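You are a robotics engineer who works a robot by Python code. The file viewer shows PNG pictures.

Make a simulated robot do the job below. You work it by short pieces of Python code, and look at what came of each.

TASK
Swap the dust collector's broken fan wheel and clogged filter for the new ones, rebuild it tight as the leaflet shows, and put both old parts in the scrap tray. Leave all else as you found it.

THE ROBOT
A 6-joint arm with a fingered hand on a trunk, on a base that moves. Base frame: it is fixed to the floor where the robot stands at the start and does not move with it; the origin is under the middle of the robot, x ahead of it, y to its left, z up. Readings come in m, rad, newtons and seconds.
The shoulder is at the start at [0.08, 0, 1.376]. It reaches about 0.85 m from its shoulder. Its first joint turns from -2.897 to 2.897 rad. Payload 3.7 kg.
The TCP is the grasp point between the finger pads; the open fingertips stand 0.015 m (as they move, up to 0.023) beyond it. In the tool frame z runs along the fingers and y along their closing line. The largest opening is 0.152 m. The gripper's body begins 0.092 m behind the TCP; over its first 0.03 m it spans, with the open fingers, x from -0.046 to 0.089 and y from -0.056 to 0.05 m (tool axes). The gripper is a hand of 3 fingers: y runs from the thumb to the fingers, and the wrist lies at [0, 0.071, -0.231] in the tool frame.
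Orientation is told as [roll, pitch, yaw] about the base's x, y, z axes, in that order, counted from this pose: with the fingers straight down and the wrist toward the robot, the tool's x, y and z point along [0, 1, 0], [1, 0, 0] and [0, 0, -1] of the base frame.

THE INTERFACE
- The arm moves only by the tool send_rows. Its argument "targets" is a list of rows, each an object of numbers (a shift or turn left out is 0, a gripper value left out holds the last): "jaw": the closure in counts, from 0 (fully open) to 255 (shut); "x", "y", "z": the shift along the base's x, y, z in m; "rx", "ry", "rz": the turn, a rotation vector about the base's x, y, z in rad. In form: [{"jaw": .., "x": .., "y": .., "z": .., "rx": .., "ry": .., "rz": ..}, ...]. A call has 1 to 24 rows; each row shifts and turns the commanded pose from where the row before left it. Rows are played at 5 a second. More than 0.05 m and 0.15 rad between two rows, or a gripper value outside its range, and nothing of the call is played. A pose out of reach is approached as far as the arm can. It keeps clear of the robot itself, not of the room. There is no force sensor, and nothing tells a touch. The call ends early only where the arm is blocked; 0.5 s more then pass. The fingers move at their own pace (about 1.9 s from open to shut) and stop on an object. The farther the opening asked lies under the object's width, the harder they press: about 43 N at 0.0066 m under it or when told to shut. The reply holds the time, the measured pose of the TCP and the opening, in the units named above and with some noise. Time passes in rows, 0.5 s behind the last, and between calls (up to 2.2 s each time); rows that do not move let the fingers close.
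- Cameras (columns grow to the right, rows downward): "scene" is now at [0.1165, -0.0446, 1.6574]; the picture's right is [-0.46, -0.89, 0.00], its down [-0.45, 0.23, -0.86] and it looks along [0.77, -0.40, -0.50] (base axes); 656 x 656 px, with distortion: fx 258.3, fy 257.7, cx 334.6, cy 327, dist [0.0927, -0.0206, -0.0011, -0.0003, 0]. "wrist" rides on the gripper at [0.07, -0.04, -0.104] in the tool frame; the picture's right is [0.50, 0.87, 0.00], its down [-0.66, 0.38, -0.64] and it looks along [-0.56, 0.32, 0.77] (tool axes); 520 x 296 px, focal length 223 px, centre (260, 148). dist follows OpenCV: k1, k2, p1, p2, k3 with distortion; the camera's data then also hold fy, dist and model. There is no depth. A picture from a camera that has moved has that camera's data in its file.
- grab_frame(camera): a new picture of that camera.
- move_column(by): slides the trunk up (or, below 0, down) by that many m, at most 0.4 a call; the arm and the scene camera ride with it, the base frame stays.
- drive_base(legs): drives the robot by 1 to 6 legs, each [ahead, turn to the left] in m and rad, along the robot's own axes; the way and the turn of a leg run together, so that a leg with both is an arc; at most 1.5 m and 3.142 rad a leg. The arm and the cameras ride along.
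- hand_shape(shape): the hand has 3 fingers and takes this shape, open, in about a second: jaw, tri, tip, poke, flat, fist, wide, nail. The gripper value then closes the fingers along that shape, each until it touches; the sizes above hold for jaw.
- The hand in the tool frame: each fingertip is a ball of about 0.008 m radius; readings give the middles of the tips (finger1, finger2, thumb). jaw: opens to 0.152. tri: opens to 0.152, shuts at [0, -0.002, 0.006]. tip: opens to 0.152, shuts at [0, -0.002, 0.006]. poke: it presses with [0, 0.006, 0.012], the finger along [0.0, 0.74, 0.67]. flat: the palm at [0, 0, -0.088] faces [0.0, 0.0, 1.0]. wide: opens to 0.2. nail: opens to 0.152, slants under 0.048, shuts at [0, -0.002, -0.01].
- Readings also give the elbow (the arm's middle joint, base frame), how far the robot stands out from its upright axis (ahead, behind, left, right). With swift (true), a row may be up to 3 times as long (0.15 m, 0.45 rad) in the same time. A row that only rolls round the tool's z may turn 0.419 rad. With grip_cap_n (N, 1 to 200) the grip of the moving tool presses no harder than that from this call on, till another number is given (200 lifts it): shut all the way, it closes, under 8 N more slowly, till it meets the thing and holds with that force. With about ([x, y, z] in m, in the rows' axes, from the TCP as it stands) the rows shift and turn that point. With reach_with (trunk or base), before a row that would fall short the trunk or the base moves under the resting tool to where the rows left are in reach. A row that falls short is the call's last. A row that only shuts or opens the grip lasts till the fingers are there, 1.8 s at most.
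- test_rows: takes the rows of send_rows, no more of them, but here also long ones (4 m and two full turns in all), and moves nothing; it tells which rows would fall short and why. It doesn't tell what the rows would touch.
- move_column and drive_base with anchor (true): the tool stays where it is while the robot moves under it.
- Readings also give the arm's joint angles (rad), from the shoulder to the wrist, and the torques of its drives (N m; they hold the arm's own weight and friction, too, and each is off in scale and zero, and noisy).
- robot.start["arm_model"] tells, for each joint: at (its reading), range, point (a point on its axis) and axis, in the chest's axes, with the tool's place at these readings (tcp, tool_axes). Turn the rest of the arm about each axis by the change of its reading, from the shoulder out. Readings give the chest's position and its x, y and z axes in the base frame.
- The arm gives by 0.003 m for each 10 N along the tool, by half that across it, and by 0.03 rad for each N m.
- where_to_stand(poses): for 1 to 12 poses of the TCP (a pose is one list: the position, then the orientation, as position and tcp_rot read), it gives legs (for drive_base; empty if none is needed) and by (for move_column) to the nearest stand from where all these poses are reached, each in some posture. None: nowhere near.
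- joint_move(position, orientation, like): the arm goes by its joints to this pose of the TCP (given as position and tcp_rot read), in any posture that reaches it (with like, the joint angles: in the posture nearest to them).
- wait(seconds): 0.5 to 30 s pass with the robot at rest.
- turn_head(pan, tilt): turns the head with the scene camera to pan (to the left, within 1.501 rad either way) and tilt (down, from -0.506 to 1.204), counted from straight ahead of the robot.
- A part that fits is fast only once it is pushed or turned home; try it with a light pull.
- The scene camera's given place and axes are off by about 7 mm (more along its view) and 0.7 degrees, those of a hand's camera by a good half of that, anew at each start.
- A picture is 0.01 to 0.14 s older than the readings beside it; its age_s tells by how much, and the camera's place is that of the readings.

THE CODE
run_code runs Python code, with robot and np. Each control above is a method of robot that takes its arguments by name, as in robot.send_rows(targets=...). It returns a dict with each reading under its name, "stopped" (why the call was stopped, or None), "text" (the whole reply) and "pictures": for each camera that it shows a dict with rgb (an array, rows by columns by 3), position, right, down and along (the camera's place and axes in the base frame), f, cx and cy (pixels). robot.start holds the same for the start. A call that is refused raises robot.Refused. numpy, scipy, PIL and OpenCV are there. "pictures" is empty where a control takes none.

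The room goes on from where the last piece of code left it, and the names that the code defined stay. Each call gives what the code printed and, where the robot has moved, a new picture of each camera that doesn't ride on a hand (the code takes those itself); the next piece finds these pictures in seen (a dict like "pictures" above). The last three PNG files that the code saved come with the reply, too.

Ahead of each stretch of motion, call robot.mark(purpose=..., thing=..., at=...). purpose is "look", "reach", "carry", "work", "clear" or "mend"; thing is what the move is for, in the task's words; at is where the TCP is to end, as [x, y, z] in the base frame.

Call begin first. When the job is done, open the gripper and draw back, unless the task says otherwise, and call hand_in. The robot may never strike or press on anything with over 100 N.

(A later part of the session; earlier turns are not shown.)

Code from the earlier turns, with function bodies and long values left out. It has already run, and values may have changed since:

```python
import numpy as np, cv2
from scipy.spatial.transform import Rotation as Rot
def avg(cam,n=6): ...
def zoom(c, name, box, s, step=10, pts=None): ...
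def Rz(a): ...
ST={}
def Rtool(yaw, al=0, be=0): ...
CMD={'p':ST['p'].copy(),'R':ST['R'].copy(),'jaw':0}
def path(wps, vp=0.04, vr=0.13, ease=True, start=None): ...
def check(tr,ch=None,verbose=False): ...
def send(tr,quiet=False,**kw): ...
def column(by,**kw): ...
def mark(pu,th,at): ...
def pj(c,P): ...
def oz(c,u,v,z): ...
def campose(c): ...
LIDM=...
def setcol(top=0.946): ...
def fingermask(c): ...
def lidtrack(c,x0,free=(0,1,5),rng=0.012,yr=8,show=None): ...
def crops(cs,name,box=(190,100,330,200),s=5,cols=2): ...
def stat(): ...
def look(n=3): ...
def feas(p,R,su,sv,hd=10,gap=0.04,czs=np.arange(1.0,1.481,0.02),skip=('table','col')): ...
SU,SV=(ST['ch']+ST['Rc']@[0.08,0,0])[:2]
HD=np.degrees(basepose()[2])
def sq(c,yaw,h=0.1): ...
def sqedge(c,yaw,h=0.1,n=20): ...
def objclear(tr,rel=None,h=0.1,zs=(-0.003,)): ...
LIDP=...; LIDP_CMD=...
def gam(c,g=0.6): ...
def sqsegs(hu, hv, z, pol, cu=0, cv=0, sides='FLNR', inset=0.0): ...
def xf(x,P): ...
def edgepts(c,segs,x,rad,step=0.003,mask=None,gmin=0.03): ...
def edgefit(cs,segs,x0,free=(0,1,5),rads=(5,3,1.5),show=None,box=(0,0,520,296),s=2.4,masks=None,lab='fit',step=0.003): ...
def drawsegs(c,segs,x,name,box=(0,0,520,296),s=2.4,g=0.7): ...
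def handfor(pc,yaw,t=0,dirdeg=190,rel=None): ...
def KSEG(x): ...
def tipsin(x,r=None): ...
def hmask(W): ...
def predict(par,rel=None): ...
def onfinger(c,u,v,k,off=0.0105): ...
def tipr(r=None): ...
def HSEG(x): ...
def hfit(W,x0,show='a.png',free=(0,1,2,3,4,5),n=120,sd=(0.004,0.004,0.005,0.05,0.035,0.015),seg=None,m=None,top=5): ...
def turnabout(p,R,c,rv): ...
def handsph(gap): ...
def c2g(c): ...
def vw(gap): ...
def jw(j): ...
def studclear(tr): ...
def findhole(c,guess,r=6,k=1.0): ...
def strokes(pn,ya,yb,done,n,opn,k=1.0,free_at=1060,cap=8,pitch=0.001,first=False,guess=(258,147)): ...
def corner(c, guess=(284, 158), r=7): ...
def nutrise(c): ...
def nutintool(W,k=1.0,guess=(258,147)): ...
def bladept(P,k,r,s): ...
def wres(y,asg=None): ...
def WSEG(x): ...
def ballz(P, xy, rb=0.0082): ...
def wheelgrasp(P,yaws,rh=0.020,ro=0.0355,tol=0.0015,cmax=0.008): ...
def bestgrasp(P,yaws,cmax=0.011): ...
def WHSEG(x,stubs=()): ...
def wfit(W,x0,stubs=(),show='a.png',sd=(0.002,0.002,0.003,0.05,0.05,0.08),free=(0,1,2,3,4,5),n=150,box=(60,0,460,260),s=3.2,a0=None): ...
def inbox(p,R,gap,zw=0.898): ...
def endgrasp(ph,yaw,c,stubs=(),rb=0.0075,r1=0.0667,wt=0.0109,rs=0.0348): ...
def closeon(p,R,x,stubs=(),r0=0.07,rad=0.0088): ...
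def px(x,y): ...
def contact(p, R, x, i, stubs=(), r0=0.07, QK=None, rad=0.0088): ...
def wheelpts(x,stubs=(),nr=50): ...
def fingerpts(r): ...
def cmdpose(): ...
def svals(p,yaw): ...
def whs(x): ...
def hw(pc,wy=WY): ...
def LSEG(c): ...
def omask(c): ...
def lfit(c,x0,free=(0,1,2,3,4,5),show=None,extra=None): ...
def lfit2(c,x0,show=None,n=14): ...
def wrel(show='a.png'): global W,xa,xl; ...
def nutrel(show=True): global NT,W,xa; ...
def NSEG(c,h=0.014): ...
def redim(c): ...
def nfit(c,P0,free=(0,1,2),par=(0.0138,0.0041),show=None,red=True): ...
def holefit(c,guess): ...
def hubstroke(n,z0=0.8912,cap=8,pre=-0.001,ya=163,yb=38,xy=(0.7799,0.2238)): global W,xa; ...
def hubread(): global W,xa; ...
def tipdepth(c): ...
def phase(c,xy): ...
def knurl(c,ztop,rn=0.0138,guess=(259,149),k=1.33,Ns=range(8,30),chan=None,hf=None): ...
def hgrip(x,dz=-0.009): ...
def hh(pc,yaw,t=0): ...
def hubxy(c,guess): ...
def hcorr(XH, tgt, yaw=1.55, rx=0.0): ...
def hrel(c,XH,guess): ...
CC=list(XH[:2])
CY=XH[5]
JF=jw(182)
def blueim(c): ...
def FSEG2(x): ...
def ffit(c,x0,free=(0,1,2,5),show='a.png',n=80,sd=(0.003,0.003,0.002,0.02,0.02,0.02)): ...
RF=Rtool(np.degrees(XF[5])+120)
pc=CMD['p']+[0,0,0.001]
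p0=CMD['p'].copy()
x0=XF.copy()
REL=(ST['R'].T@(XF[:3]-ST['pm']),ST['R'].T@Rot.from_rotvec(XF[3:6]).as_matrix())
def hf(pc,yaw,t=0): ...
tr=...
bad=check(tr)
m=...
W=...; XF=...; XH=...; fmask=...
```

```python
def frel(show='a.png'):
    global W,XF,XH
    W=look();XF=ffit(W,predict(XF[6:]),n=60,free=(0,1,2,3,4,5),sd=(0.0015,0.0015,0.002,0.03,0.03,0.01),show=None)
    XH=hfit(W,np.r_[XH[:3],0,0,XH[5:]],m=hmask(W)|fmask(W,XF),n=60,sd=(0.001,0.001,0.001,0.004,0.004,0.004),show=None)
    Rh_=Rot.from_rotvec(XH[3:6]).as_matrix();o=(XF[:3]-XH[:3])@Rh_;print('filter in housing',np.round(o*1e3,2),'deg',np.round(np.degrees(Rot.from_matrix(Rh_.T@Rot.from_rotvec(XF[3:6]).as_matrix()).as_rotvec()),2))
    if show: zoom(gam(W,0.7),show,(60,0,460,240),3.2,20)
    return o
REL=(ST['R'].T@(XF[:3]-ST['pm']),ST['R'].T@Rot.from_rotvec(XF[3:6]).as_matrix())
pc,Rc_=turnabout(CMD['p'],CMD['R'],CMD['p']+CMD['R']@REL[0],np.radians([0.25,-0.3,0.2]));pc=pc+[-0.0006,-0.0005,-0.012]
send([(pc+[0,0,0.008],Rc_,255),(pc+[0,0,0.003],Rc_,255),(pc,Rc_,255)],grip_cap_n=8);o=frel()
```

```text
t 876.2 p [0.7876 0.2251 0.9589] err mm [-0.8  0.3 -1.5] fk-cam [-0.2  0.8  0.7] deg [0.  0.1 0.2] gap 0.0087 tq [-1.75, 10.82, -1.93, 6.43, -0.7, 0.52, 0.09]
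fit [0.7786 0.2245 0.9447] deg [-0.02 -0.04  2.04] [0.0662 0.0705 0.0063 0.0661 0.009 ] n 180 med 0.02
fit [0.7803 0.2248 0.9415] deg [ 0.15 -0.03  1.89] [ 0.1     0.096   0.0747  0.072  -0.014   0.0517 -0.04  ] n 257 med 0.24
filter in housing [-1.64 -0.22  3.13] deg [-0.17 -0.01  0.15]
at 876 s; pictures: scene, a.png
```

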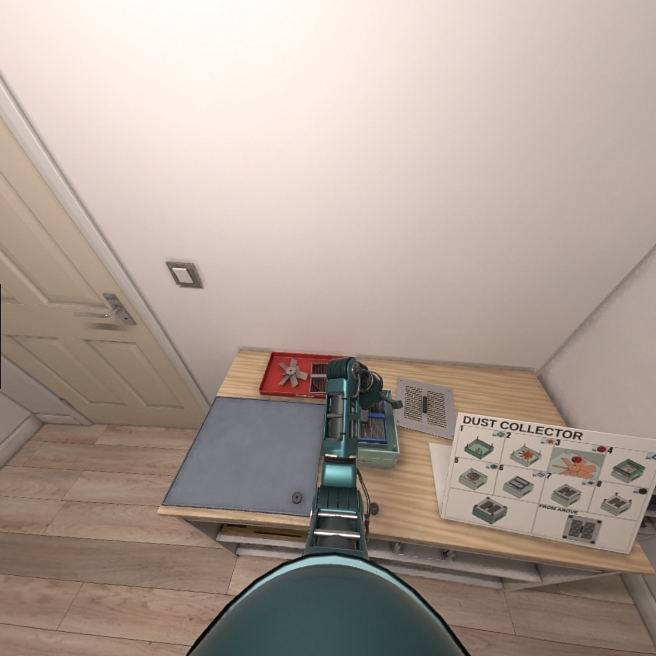

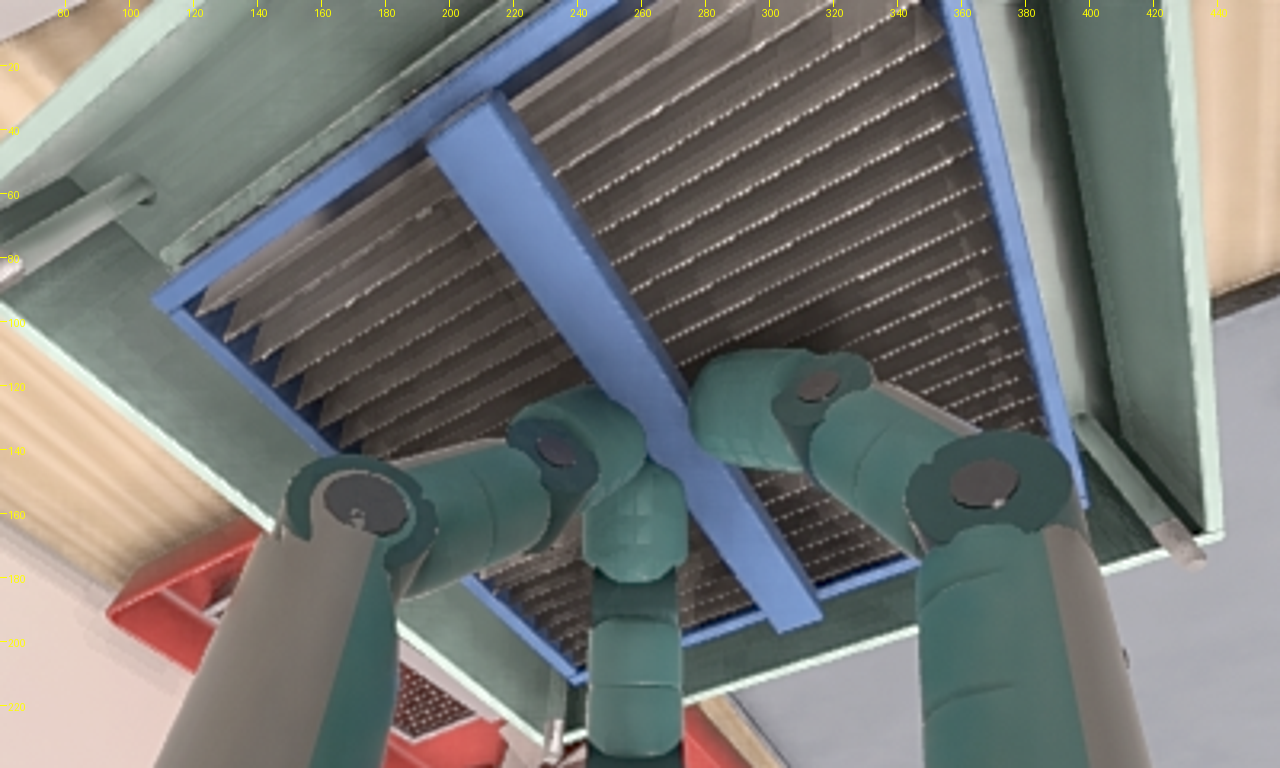

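```python
pc=CMD['p']+[0.0016,0.0002,0];Rc_=CMD['R'].copy()
send([(pc,Rc_,255),(pc-[0,0,0.001],Rc_,255),(pc-[0,0,0.0035],Rc_,255),(pc-[0,0,0.006],Rc_,255)],grip_cap_n=8);o=frel();print(np.round(tipsin(XF),4))
```

```text
t 877.5 p [0.7888 0.2257 0.9523] err mm [-1.3  0.7 -2. ] fk-cam [ 0.1  0.9 -0.1] deg [-0.  -0.   0.1] gap 0.0087 tq [-1.13, 11.14, -1.58, 6.33, -0.6, 0.59, 0.03]
fit [0.7798 0.225  0.9383] deg [-0.12 -0.06  1.92] [0.0662 0.0705 0.0063 0.0661 0.009 ] n 185 med 0.02
fit [0.7796 0.2251 0.9416] deg [ 0.03 -0.11  1.73] [ 0.1     0.096   0.0747  0.072  -0.014   0.0517 -0.04  ] n 248 med 0.22
filter in housing [ 0.16 -0.08 -3.36] deg [-0.14  0.05  0.19]
[[-0.012   0.0008  0.0089]
 [ 0.0119  0.0071  0.0089]
 [ 0.0129 -0.0056  0.0087]]
at 877 s; pictures: scene, a.png
```

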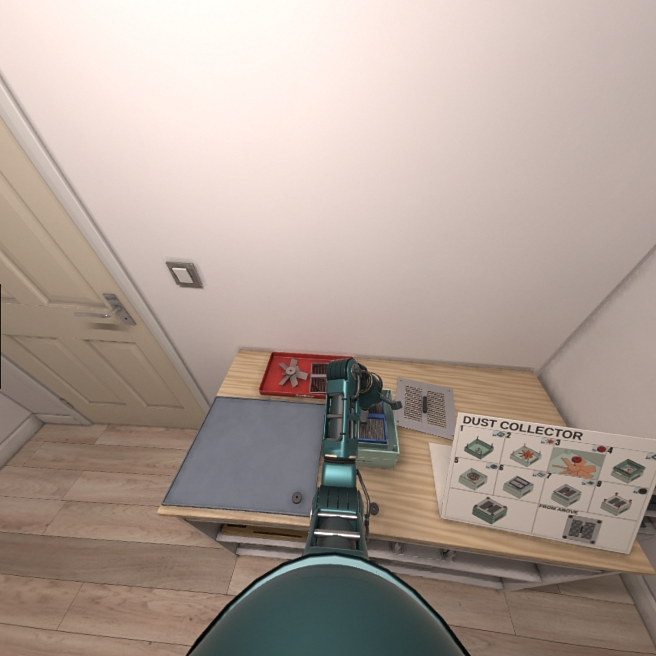

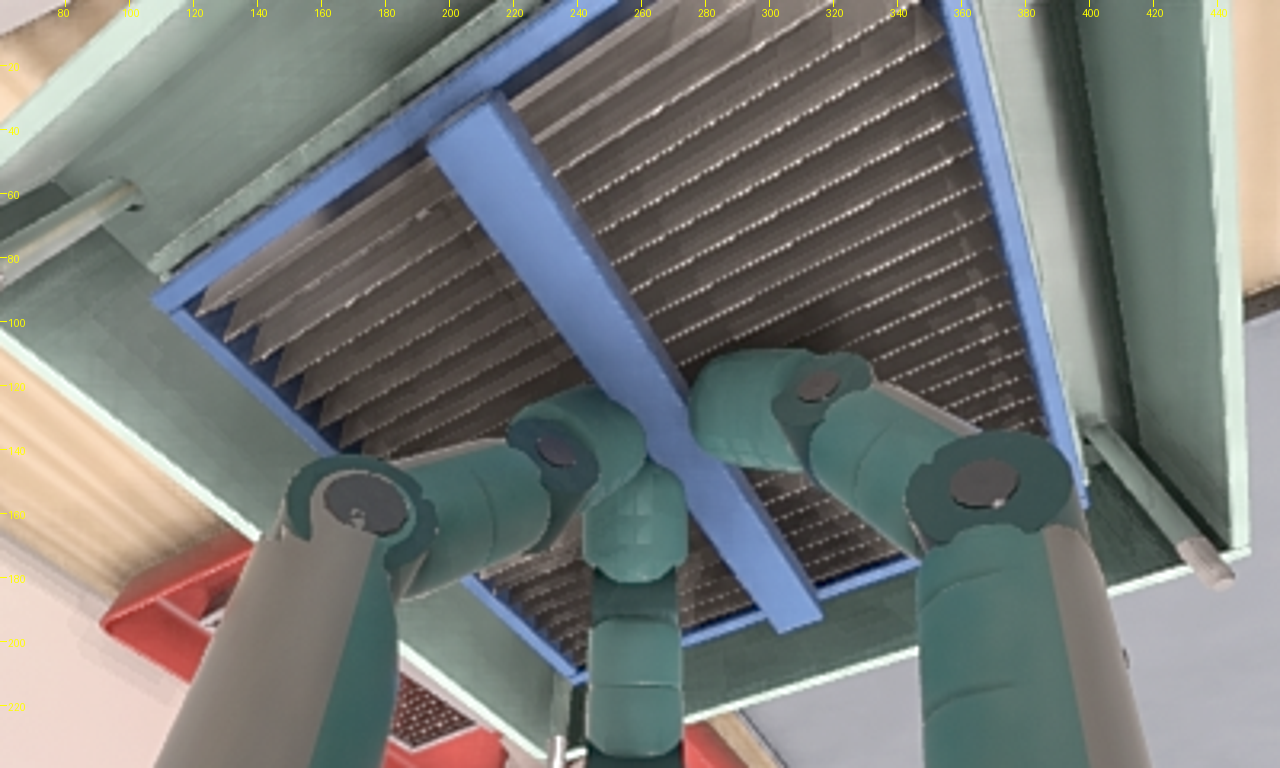

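```python
pc=CMD['p'].copy()
send([(pc-[0,0,z],Rc_,255) for z in (0.003,0.007,0.0095)],grip_cap_n=8);o=frel();print(np.round(tipsin(XF),4))
print(LIDP,LIDP_CMD,LIDM)
```

```text
t 878.2 p [0.7897 0.2258 0.945 ] err mm [-0.3  0.8  0.2] fk-cam [-0.1  1.1  0.3] deg [ 0.1 -0.1  0.2] gap 0.0087 tq [-1.25, 9.26, -1.68, 5.26, -0.49, 0.49, 0.11]
fit [0.7808 0.2252 0.931 ] deg [0.28 0.02 2.01] [0.0662 0.0705 0.0063 0.0661 0.009 ] n 192 med 0.02
fit [0.78   0.2251 0.9415] deg [0.25 0.13 1.86] [ 0.1     0.096   0.0747  0.072  -0.014   0.0517 -0.04  ] n 286 med 0.24
filter in housing [  0.79   0.02 -10.46] deg [ 0.03 -0.11  0.15]
[[-0.0121  0.0008  0.0088]
 [ 0.0119  0.0071  0.0088]
 [ 0.0129 -0.0056  0.0087]]
[ 0.89998422 -0.00468012  0.83358985  0.00349644 -0.00377179 -0.16698075] (array([ 0.89720458, -0.01113892,  0.85531451]), array([[-0.64914669, -0.76066325,  0.        ],
       [-0.76066325,  0.64914669,  0.        ],
       [-0.        ,  0.        , -1.        ]]), array([ 0.89658661, -0.01215366,  0.85265706]), np.float64(1.2846)) {'FR': [0.0665, -0.0678, 0], 'NR': [-0.0665, -0.0678, 0], 'FL': [0.0665, 0.0678, 0], 'NL': [-0.0665, 0.0678, 0], 'iFR': [0.0665, -0.009, 0], 'iNR': [-0.0665, -0.009, 0], 'iFL': [0.0665, 0.009, 0], 'iNL': [-0.0665, 0.009, 0], 'nNL': [-0.08625, 0.08625, 0.0142], 'nFL': [0.08625, 0.08625, 0.0142], 'nNR': [-0.08625, -0.08625, 0.0142], 'nFR': [0.08625, -0.08625, 0.0142]}
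at 878 s; pictures: scene, a.png
```

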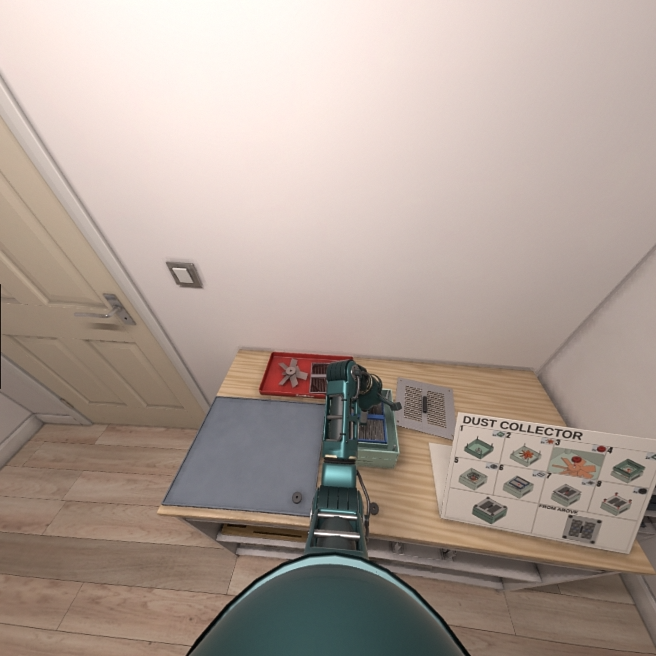

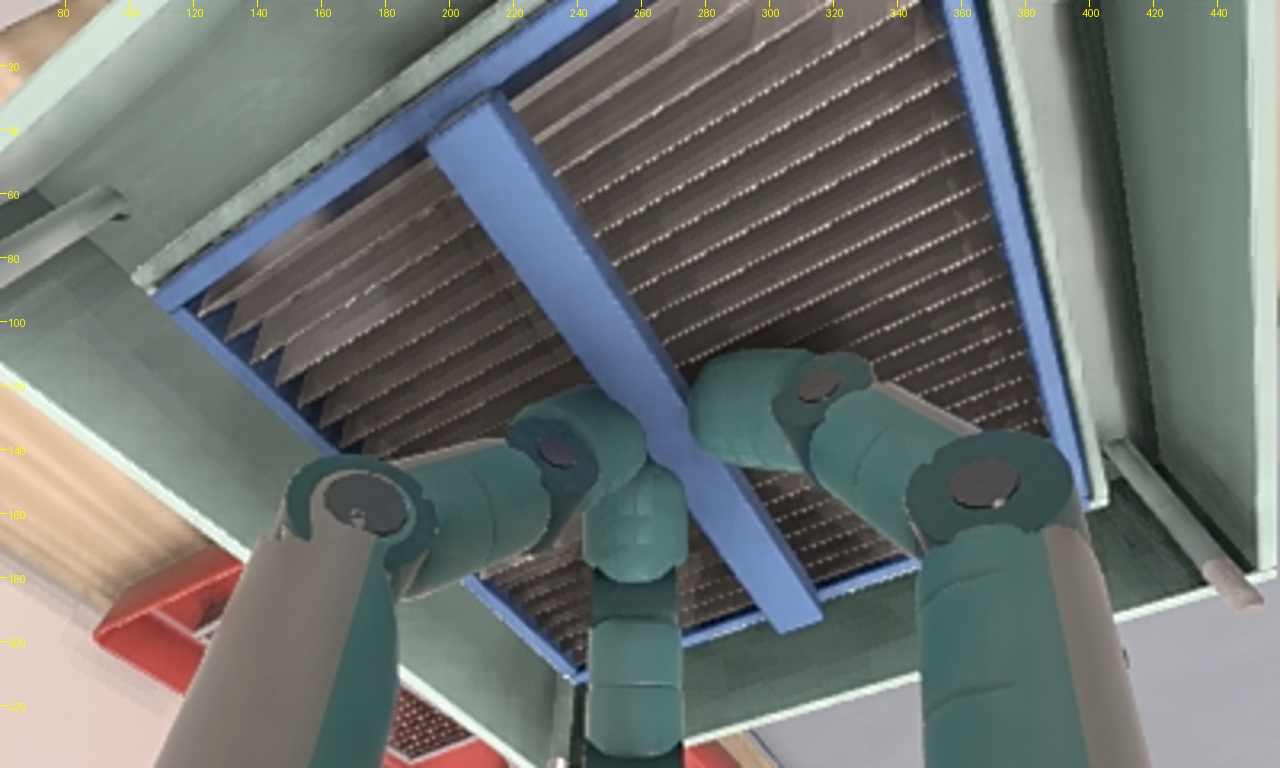

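```python
p0=CMD['p'].copy();JL=jw(188);RLd=Rtool(-9.57+150);pl=LIDP[:3]+Rz(LIDP[5])@[0,-0.009,0];XH_seated=XH.copy()
mark('clear','new filter',p0+[0,0,0.045])
tr0=[(p0+[0,0,0.002],Rc_,JF)]
tr=path([(p0+[0.001,-0.002,0.04],Rc_,JF),([0.82,0.16,1.005],Rtool(127),JL),([0.885,0.03,1.02],Rtool(137),JL),(np.r_[pl[:2],1.022],RLd,JL)],vp=[0.022,0.035,0.04,0.03],start=tr0[0])
bad=check(tr0+tr);studclear(tr);print(feas(np.r_[pl[:2],0.85],RLd,SU,SV,HD,skip=('table','col','hous')))
if not bad:
    send(tr0+tr[:2],grip_cap_n=8,quiet=True);o=frel(show=None) if False else None
    mark('reach','lid',np.r_[pl[:2],0.851]);send(tr[2:]);column(-0.137)
    W=look();XL=lidtrack(W,LIDP,free=(0,1,2,5),show='a.png')
    S=avg('scene',3);zoom(gam(S,0.8),'b.png',(310,340,430,460),8,10)
```

```text
rows 11 bad [] d 0.462..0.585 maxdq 0.17 {'armleaf': (0.119, 10), 'handleaf': (0.071, 5), 'wall': (0.145, 10), 'table': (0.097, 0), 'col': (-0.009, 0), 'armcol': (0.135, 0), 'tN': (0.108, 0), 'tF': (0.271, 0), 'tR': (0.108, 0), 'tL': (0.337, 0), 'hous': (0.128, 0)}
studs/walls (0.043, 5)
1.20-1.28
t 881.4 p [ 0.8956 -0.0146  1.0214] err mm [-2.9 -1.  -0.6] fk-cam [-0.5  0.9  0.7] deg [-0.   0.3 -0.4] gap 0.0398 tq [-1.03, 17.03, -1.66, 7.33, -0.21, 0.61, 0.0]
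t 883.5 p [ 0.8965 -0.0159  0.8851] err mm [-2.  -2.3 -0.8] fk-cam [ 0.2 -0.2 -0.6] deg [0.  0.1 0.1] gap 0.0398 tq [-1.13, 16.33, -1.74, 6.39, -0.3, 0.76, 0.03]
lid [ 0.9009 -0.0049  0.8332] deg [ 0.2  -0.22 -9.58] corr -0.82
at 884 s; pictures: scene, a.png, b.png
```

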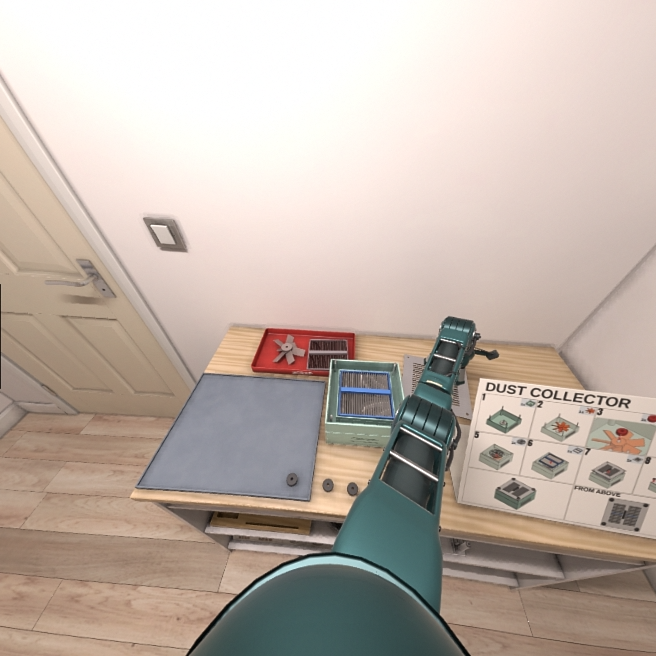

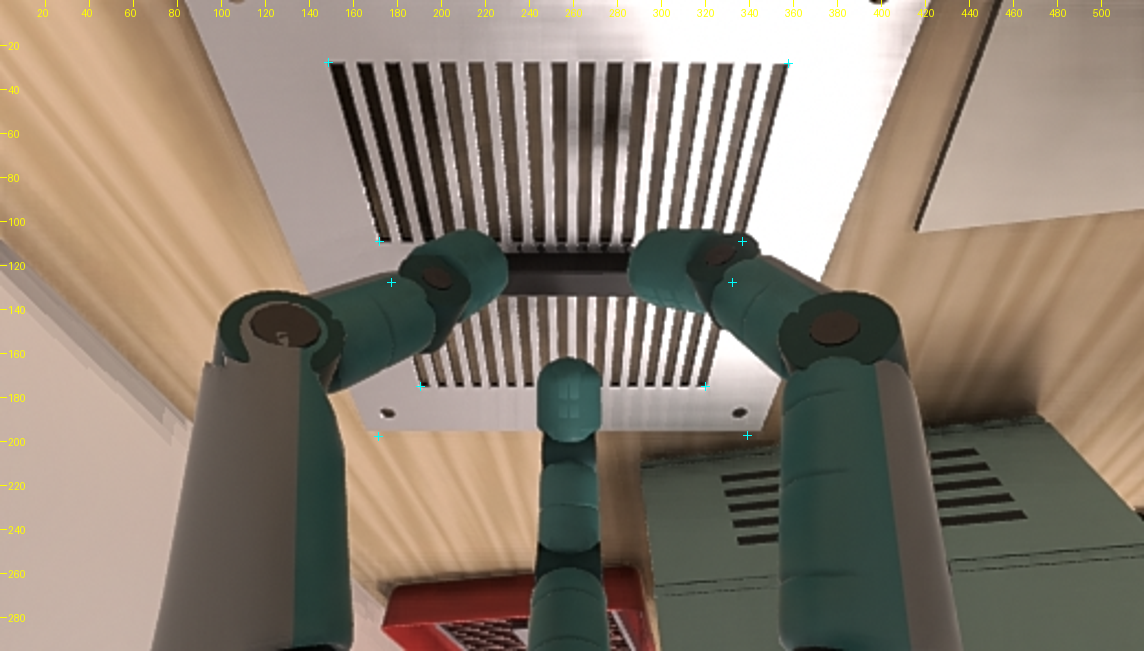

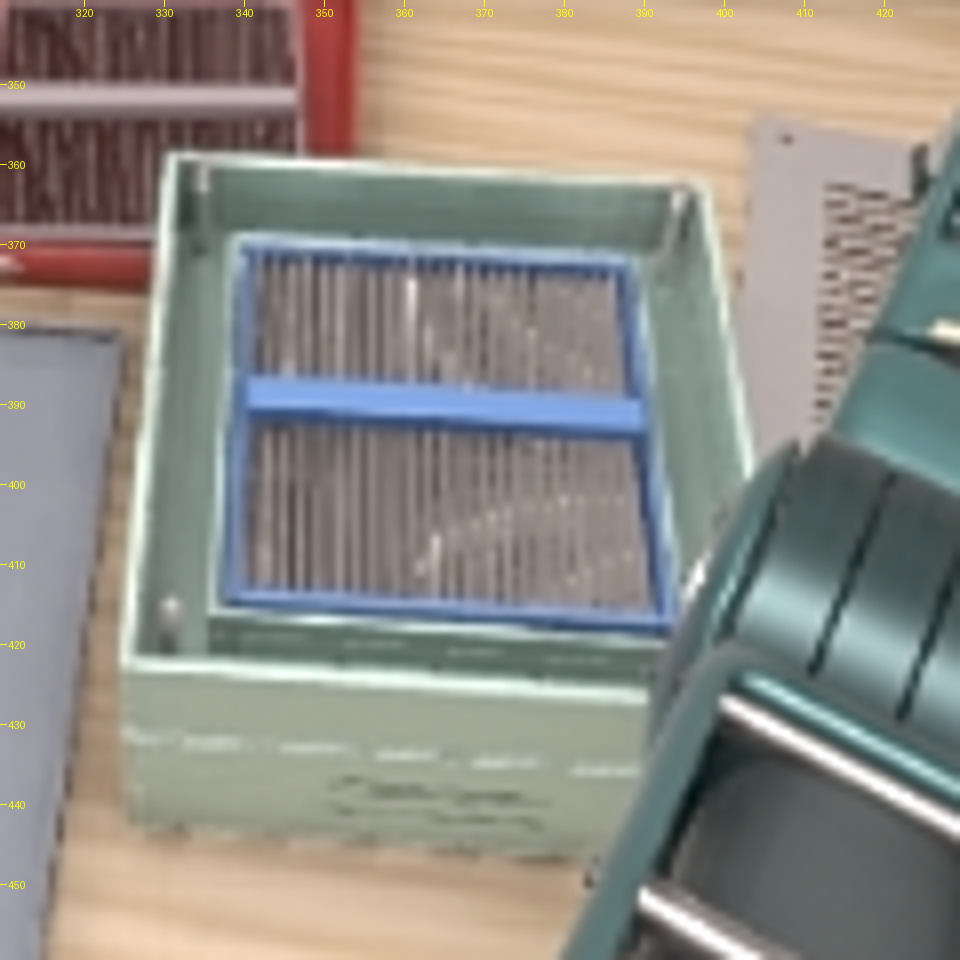

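```python
print(oz(W,260,114.5,XL[2]),[np.round((oz(W,260,v,XL[2]+h)-XL[:3])@Rz(XL[5]),4) for h in (0.01,0.012) for v in (123,134)])
pt=XL[:3]+Rz(XL[5])@[0,-0.009,0.0153];pc=pt+[0.0015,0.0015,0.0005]
tr=path([(pc+[0,0,0.014],RLd,JL),(pc,RLd,JL)],vp=[0.016,0.009])
if not check(tr):
    send(tr,grip_cap_n=12);W=look();XL=lidtrack(W,XL,free=(0,1,2,5),rng=0.004,yr=1.5,show='a.png');print((ST['pm']-XL[:3])@Rz(XL[5]),tipr())
```

```text
[ 0.89613347 -0.00843771  0.83321535] [array([-0.0041, -0.0026,  0.01  ]), array([-0.0042,  0.0082,  0.01  ]), array([-0.0041, -0.0039,  0.012 ]), array([-0.0041,  0.0067,  0.012 ])]
rows 4 bad [] d 0.587..0.597 maxdq 0.07 {'armleaf': (0.034, 0), 'handleaf': (0.074, 2), 'wall': (0.142, 1), 'table': (-0.0, 3), 'col': (0.075, 0), 'armcol': (0.08, 2), 'tN': (0.205, 2), 'tF': (0.26, 3), 'tR': (0.203, 3), 'tL': (0.537, 2), 'hous': (-0.009, 2)}
t 884.6 p [ 0.8985 -0.0139  0.8495] err mm [-2.4 -1.6  0.5] fk-cam [-0.8 -0.6  0.4] deg [-0.1  0.1  0.1] gap 0.04 tq [-0.82, 16.24, -1.53, 5.64, -0.41, 0.6, -0.03]
lid [ 0.9012 -0.0051  0.8335] deg [ 0.2  -0.22 -9.67] corr -0.78
[-0.00123099 -0.00912424  0.01601234] [[0.0278, 0.006], [0.0286, 0.006], [0.0276, 0.0061]]
at 885 s; pictures: scene, a.png
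```

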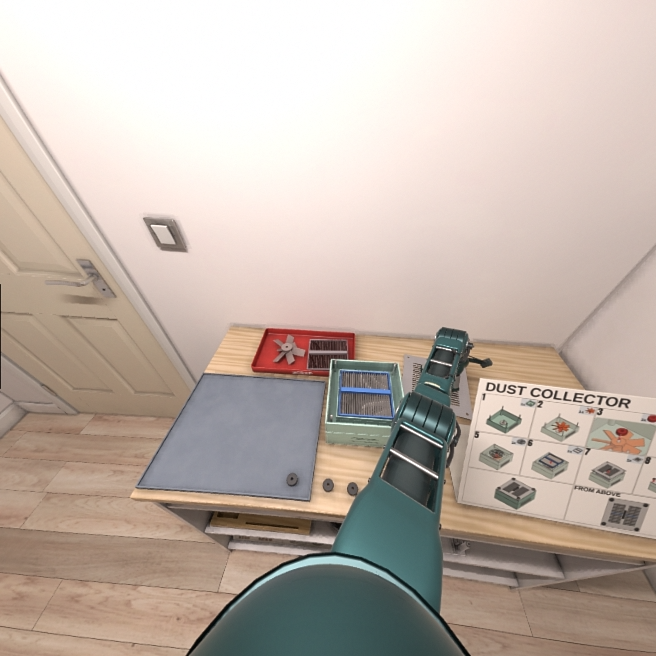

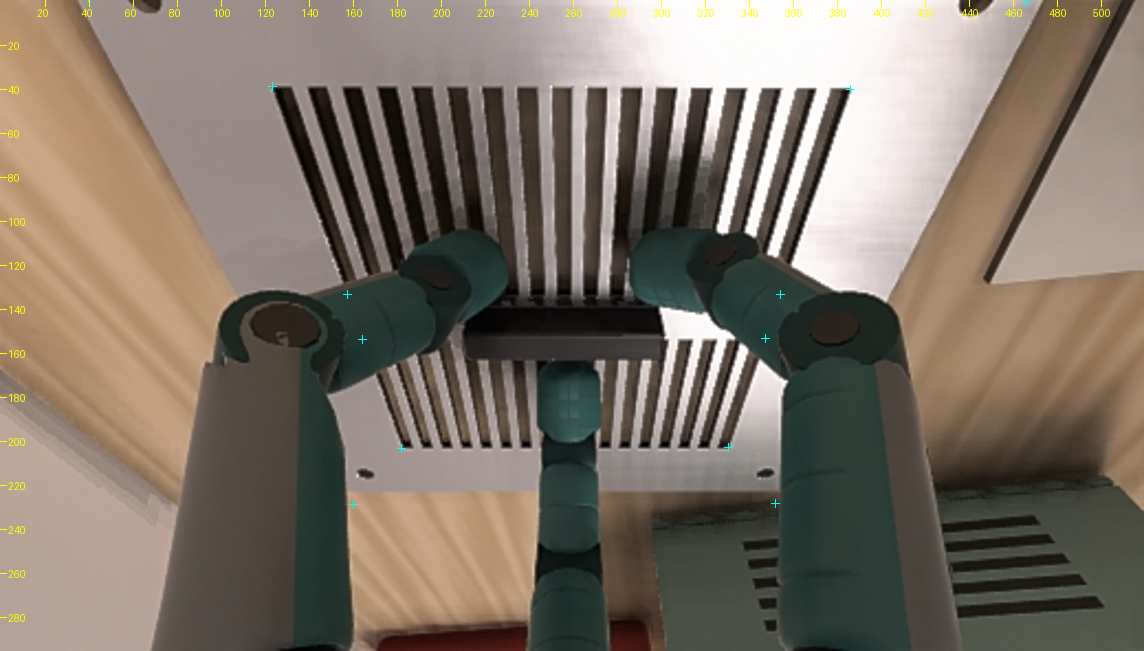

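```python
pc=CMD['p']+[0.0012,-0.0002,0]
send([(pc,RLd,JL)]+[(pc,RLd,255)]*3,grip_cap_n=12,quiet=True)
for i in range(3):
    T=tipsin(XL);print(ST['r']['t'],tipr(),np.round(T[:,1],4))
    if T[1,1]<0.0145 and T[[0,2],1].min()>-0.0145: break
    send([(pc,RLd,255)]*3,grip_cap_n=12,quiet=True)
W=look();XL=lidtrack(W,XL,free=(0,1,2,5),rng=0.004,yr=3);T=tipsin(XL);print(np.round(T,4))
if T[1,1]<0.0145 and T[[0,2],1].min()>-0.0145:
    mark('carry','lid',[0.780,0.216,0.961])
    send([(pc,RLd,255)]*2+[(pc+[0,0,z],RLd,255) for z in (0.002,0.005,0.010,0.017,0.024)],grip_cap_n=14)
    W=look();x0=XL.copy();x0[2]+=0.02;XL=lidtrack(W,x0,free=(0,1,2,3,4,5),rng=0.004,yr=3,show='a.png');print(np.round(tipsin(XL),4),tipr())
```

```text
885.9 [[0.0171, 0.0062], [0.0226, 0.0058], [0.0141, 0.0055]] [-0.0184  0.0135 -0.0163]
887.0 [[0.0078, 0.0058], [0.0209, 0.0051], [0.0049, 0.0055]] [-0.0123  0.0118 -0.0114]
lid [ 0.9009 -0.0048  0.8337] deg [ 0.2  -0.22 -9.52] corr -0.75
[[-0.0065 -0.012   0.01  ]
 [ 0.0007  0.0121  0.0105]
 [ 0.0049 -0.0111  0.0102]]
t 888.9 p [ 0.9001 -0.0133  0.8733] err mm [-2.1 -0.8  0.3] fk-cam [-1.  -0.4  1.1] deg [-0.   0.2  0.1] gap 0.004 tq [-1.66, 19.13, -1.85, 7.95, -0.32, 0.8, 0.08]
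lid [ 0.901  -0.0046  0.857 ] deg [ 0.35  0.19 -8.34] corr -0.84
[[-0.007  -0.0118  0.0105]
 [ 0.0007  0.0121  0.011 ]
 [ 0.0045 -0.0112  0.0108]] [[0.0078, 0.0058], [0.0209, 0.0051], [0.0049, 0.0055]]
at 889 s; pictures: scene, a.png
```

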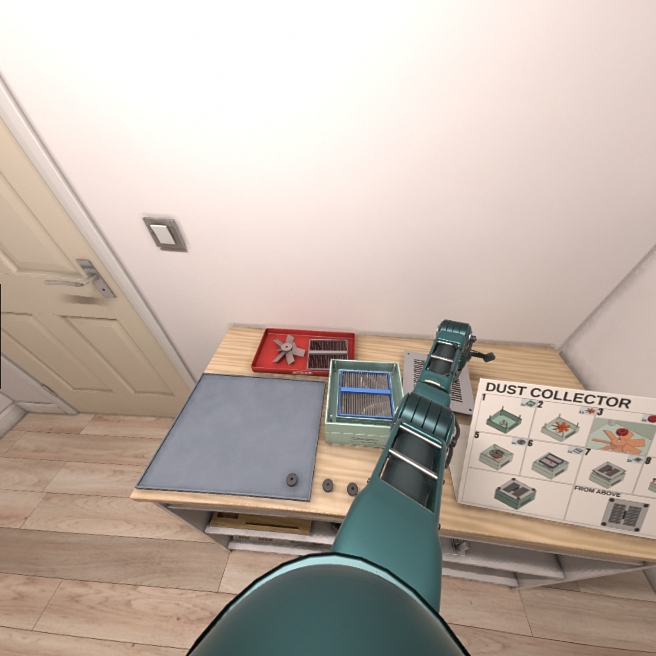

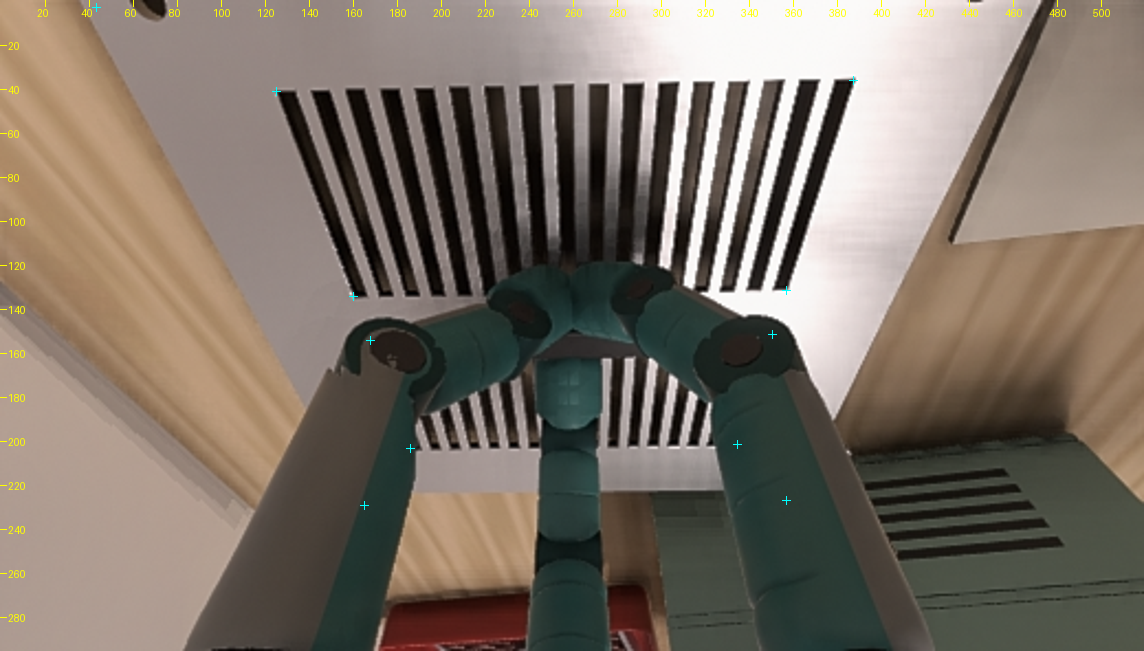

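```python
def LIDSEG(x): return sqsegs(x[6],x[6],0,0,inset=0.006,sides='FNL')
fm=fingermask(W)
y=edgefit(W,LIDSEG,np.r_[XL,0.1],free=(0,1,2,5),rads=(3,1.5,1),masks=[fm],step=0.002,show='a.png')
y2=edgefit(W,LIDSEG,np.r_[XL,0.1],free=(6,),rads=(3,1.5,1),masks=[fm],step=0.002)
print(np.round(XL,4))
for s in ((1,-1),(-1,-1)): print(pj(W,xf(XL,[s[0]*0.087,s[1]*0.087,0])))
crops([W],'b.png',box=(50,0,90,20),s=20,cols=1)
for side in 'FNL':
    E=edgepts(W,sqsegs(0.1,0.1,0,0,inset=0.006,sides=side),XL,3,0.002,fm,gmin=0.08)
    P=np.array([(oz(W,q[1][0],q[1][1],xf(XL,q[0])[0,2])-XL[:3])@Rot.from_rotvec(XL[3:6]).as_matrix() for q in E]);k=0 if side in 'FN' else 1
    print(side,len(E),np.round(np.percentile(P[:,k],[25,50,75]),4),np.round(np.polyfit(P[:,1-k],P[:,k],1),4))
```

```text
fit [ 0.9009 -0.0048  0.8576] deg [ 0.35  0.19 -8.29] [0.1] n 142 med 0.02
fit [ 0.901  -0.0046  0.857 ] deg [ 0.35  0.19 -8.34] [0.1006] n 139 med 0.02
[ 0.901  -0.0046  0.857   0.0061  0.0033 -0.1455]
[[63.76613853 -3.21575931]]
[[448.46826199 -11.48226459]]
F 12 [0.1004 0.1004 0.1005] [-0.0042  0.1001]
N 68 [-0.1007 -0.1006 -0.1004] [-0.0009 -0.1006]
L 21 [0.1004 0.1009 0.1009] [-0.0131  0.1003]
at 889 s; pictures: a.png, b.png
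```

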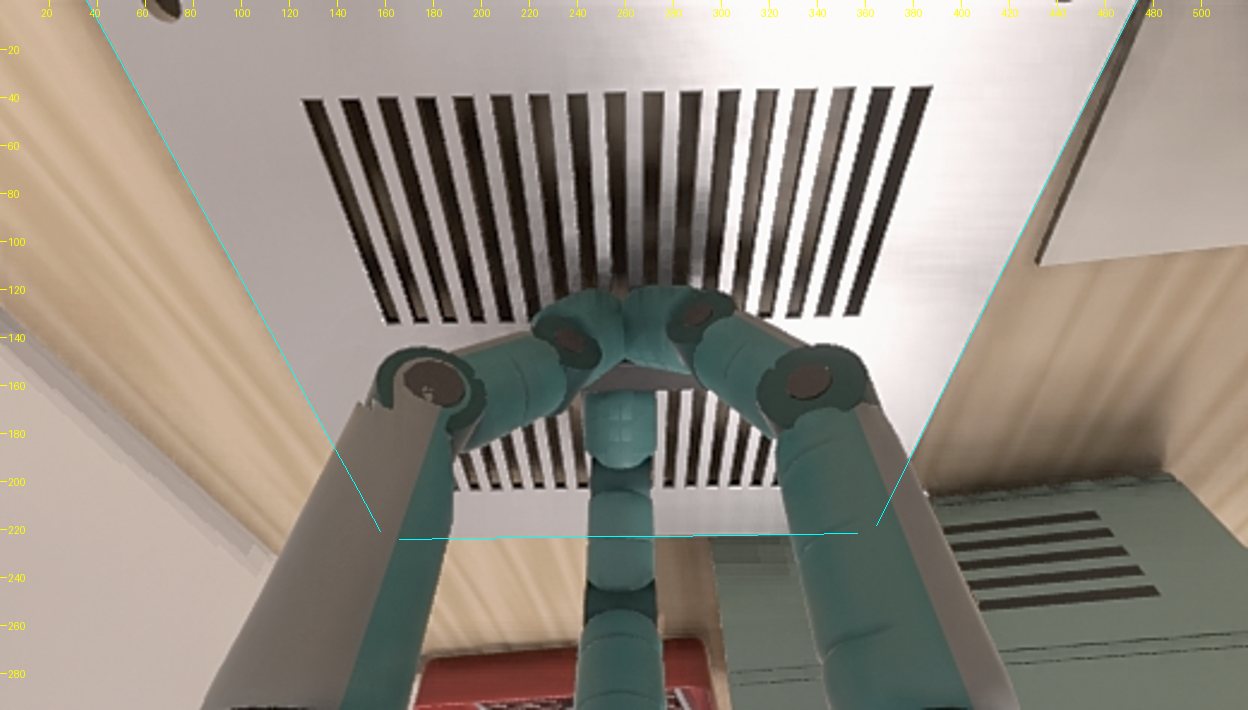

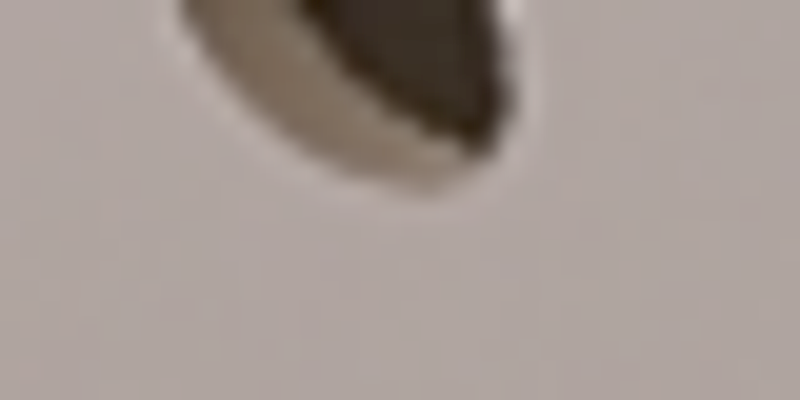

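```python
XLb=XL+[0,-0.0002,0.0004,0,0,0]
REL=(ST['R'].T@(XLb[:3]-ST['pm']),ST['R'].T@Rot.from_rotvec(XLb[3:6]).as_matrix());print(REL[0])
CC=[0.7795,0.2246];CY=np.radians(1.65)
def hl(pc,yaw,t=0):
    p,R_=handfor(pc,yaw,t,190);return (p,R_,255)
ch2=ST['ch']+[0,0,0.14];st=(CMD['p']+[0,0,0.14],CMD['R'],255)
tr=path([hl([0.893,0.06,1.0],-6),hl([0.83,0.18,0.997],-0.5),hl([CC[0]+0.003,CC[1]-0.002,0.987],1.65),hl([CC[0]+0.001,CC[1],0.972],1.65)],vp=[0.028,0.034,0.026,0.012],start=st)
bad=check(tr,ch=ch2);setcol(0.955);objclear(tr,zs=(0,-0.004));setcol(0.942)
if not bad:
    column(0.14);send(tr,grip_cap_n=14)
    W=look();XL=lidtrack(W,predict([]),free=(0,1,2,3,4,5),rng=0.004,yr=3);print(np.round(tipsin(XL),4),tipr());zoom(gam(W),'a.png',(0,0,520,296),2.4,20)
```

```text
[-0.00726715  0.0046409   0.01581471]
rows 12 bad [] d 0.428..0.586 maxdq 0.15 {'armleaf': (0.12, 0), 'handleaf': (0.11, 2), 'wall': (0.146, 0), 'table': (0.138, 11), 'col': (0.031, 11), 'armcol': (0.155, 6), 'tN': (0.156, 11), 'tF': (0.279, 4), 'tR': (0.156, 11), 'tL': (0.376, 11), 'hous': (0.151, 0)}
obj {'leaf': (0.03, 4), 'col': (0.013, 11), 'wall': (0.085, 0), 'tN': (0.109, 11), 'tF': (0.175, 4), 'tR': (0.109, 11), 'tL': (0.286, 11), 'hous': (0.123, 11)}
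t 891.2 p [ 0.8996 -0.0139  1.0108] err mm [-2.6 -1.4  0.9] fk-cam [-1.  -0.9  0.3] deg [-0.2  0.2  0.1] gap 0.004 tq [-1.1, 18.91, -1.67, 8.26, -0.25, 0.76, 0.01]
t 894.1 p [0.7773 0.2176 0.9905] err mm [-3.7  1.5  2.6] fk-cam [-0.1  0.7  1.3] deg [ 0.1  0.2 -0.2] gap 0.004 tq [-1.44, 12.15, -1.67, 7.71, -0.43, 0.74, 0.02]
lid [0.777  0.2264 0.9742] deg [ 0.42 -0.3   1.74] corr -0.85
[[-0.0072 -0.0117  0.0107]
 [ 0.0006  0.0122  0.011 ]
 [ 0.0043 -0.0112  0.0109]] [[0.0078, 0.0058], [0.0209, 0.0051], [0.0049, 0.0055]]
at 894 s; pictures: scene, a.png
```

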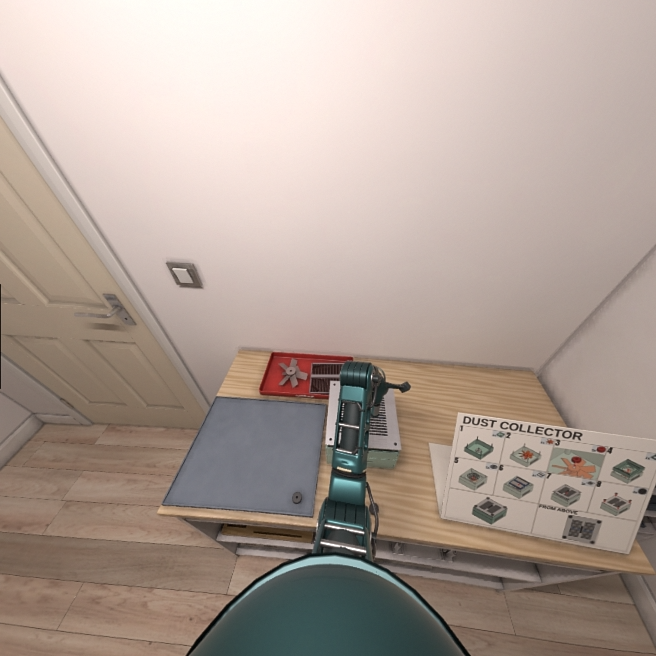

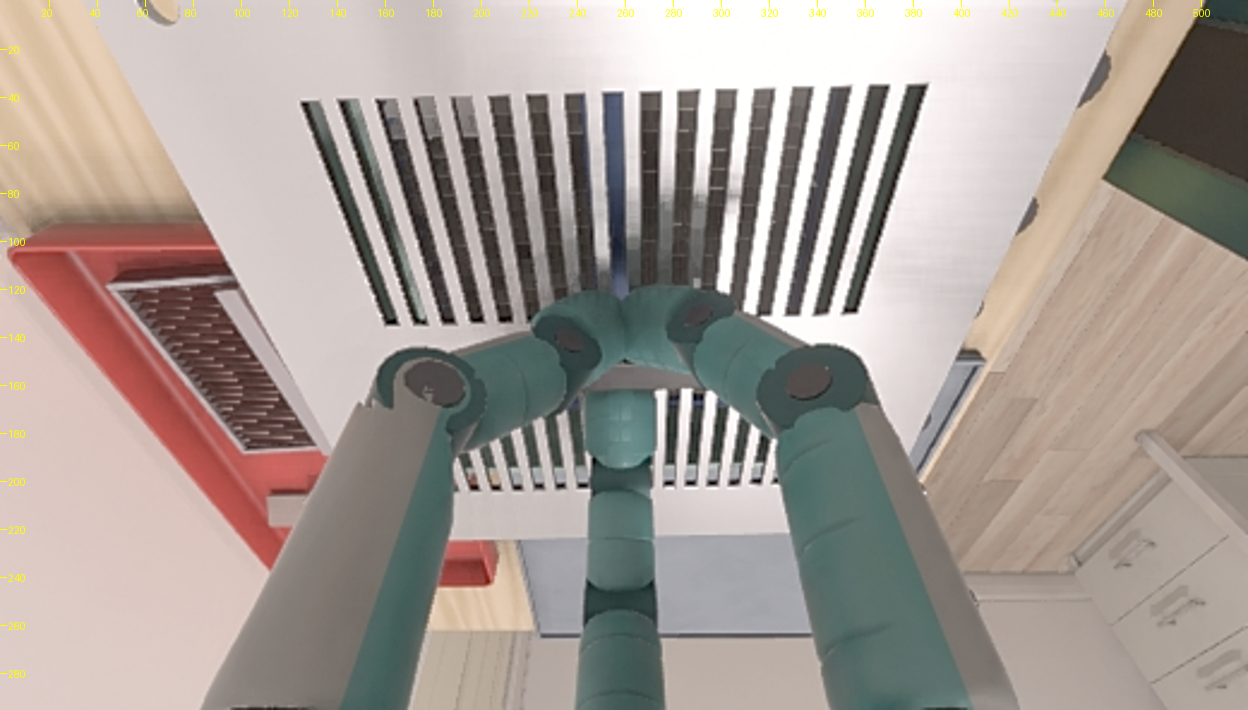

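```python
def meanlook(n=4):
    # several readings at rest: mean of the hand's place from joint angles and camera data
    c=look(4);P=[ST['pm'].copy()];Rs=[ST['R']]
    for i in range(n):
        g=robot.grab_frame(camera='wrist');p_,R_=campose(g['pictures']['wrist']);Rs.append(R_);P.append(0.5*ST['pf']+0.5*p_)
    return c
def lrel(show=None):
    global W,XL
    W=look(5);XL=lidtrack(W,predict([]),free=(0,1,2,3,4,5),rng=0.002,yr=1.5);o=XL[:3]+[0,-0.0002,0.0004]-np.r_[CC,0.9457]
    print('lid off mm',np.round(o*1e3,2),'yaw off %.2f'%np.degrees(XL[5]-CY),np.round(tipsin(XL)[:,2],4))
    if show: zoom(gam(W),show,(0,0,520,296),2.4,20)
    return o
pc,Rc_=turnabout(CMD['p'],CMD['R'],CMD['p']+CMD['R']@REL[0],np.radians([-0.25,0.2,-0.05]));pc=pc+[0.0018,-0.0012,-0.011]
send([(pc+[0,0,0.007],Rc_,255),(pc+[0,0,0.002],Rc_,255),(pc,Rc_,255)],grip_cap_n=14);o=lrel('a.png')
```

```text
t 894.9 p [0.7801 0.2143 0.9795] err mm [-2.7 -0.7  2.6] fk-cam [0.1 0.6 0.4] deg [-0.1 -0.  -0. ] gap 0.004 tq [-0.72, 10.78, -1.56, 7.07, -0.41, 0.87, 0.03]
lid [0.7798 0.223  0.9629] deg [-0.2  -0.44  1.83] corr -0.89
lid off mm [ 0.29 -1.82 17.56] yaw off 0.18 [0.0109 0.0113 0.0111]
at 895 s; pictures: scene, a.png
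```

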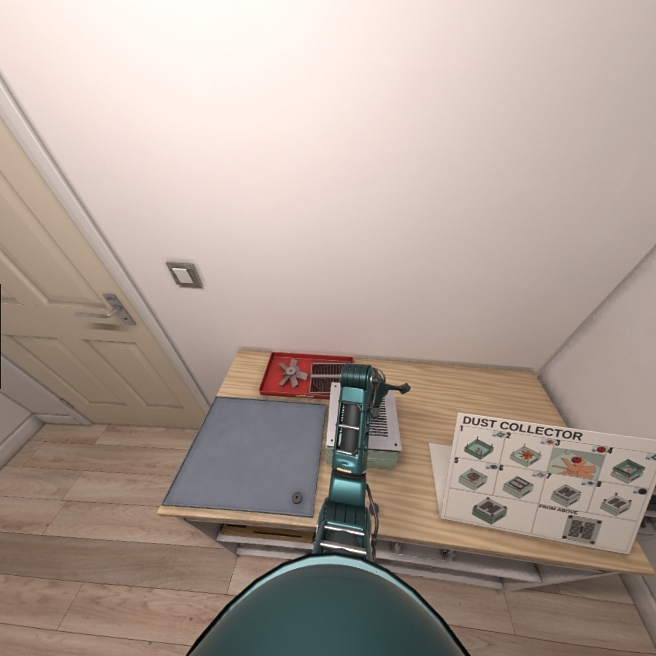

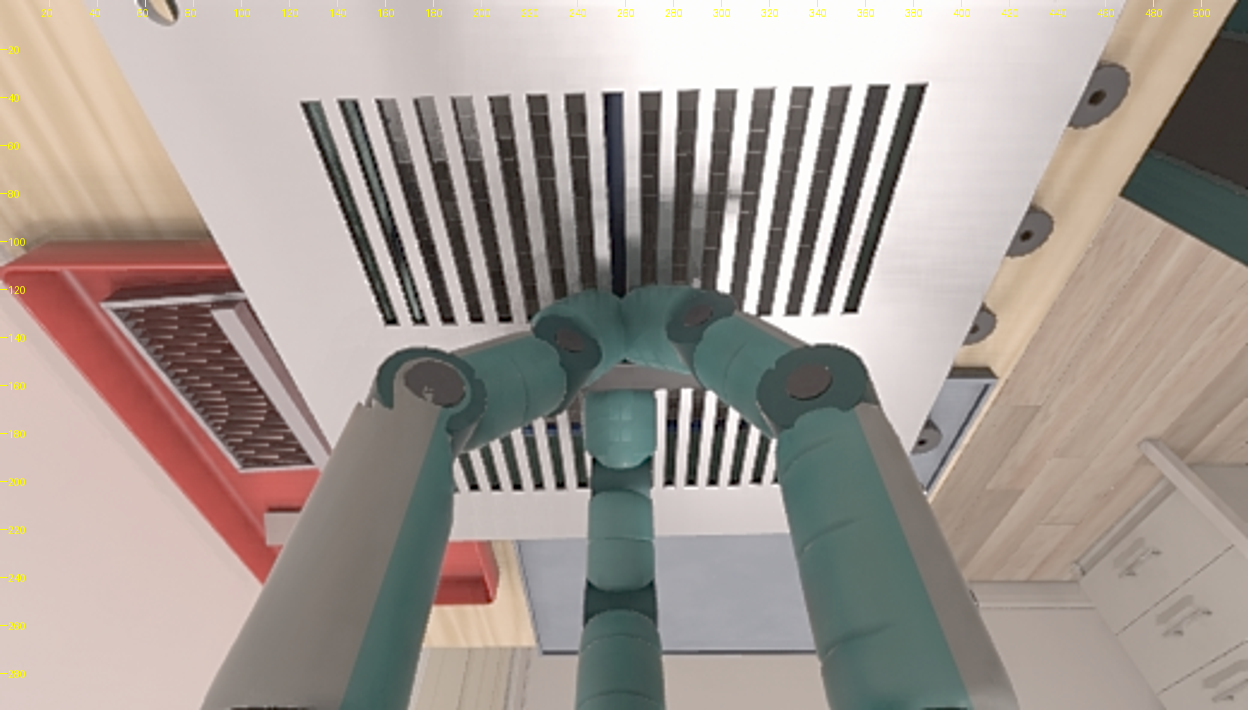

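```python
G=[robot.grab_frame(camera='wrist') for i in range(12)]
P=np.array([campose(g['pictures']['wrist'])[0] for g in G]);print(P.mean(0),P.std(0),ST['pm'],ST['pf'],ST['pr'],G[0].keys())
Wl=avg('wrist',10);Wl['position']=W['position'];Wl.update({k:W[k] for k in ('right','down','along')})
XFs=XH_seated.copy();XFs[:3]=[0.7807,0.2249,0.931];XFs[3:5]=0
im=gam(Wl,0.45);drawsegs(im,FSEG2(np.r_[XFs[:6],XF[6:]]),XFs,'a.png',(180,150,340,215),8,g=1)
drawsegs(im,FSEG2(np.r_[XFs[:6],XF[6:]]),XFs,'b.png',(120,20,400,140),4.5,g=1)
crops([Wl],'c.png',box=(50,0,90,20),s=20,cols=1)
```

```text
[0.78001375 0.21414537 0.97928443] [0.00000000e+00 8.32667268e-17 1.11022302e-16] [0.78008017 0.21428977 0.97953438] [0.78010094 0.21469779 0.97965809] [0.78012789 0.21348632 0.9796    ] dict_keys(['stopped', 'text', 'taken', 'pictures'])
at 895 s; pictures: a.png, b.png, c.png
```

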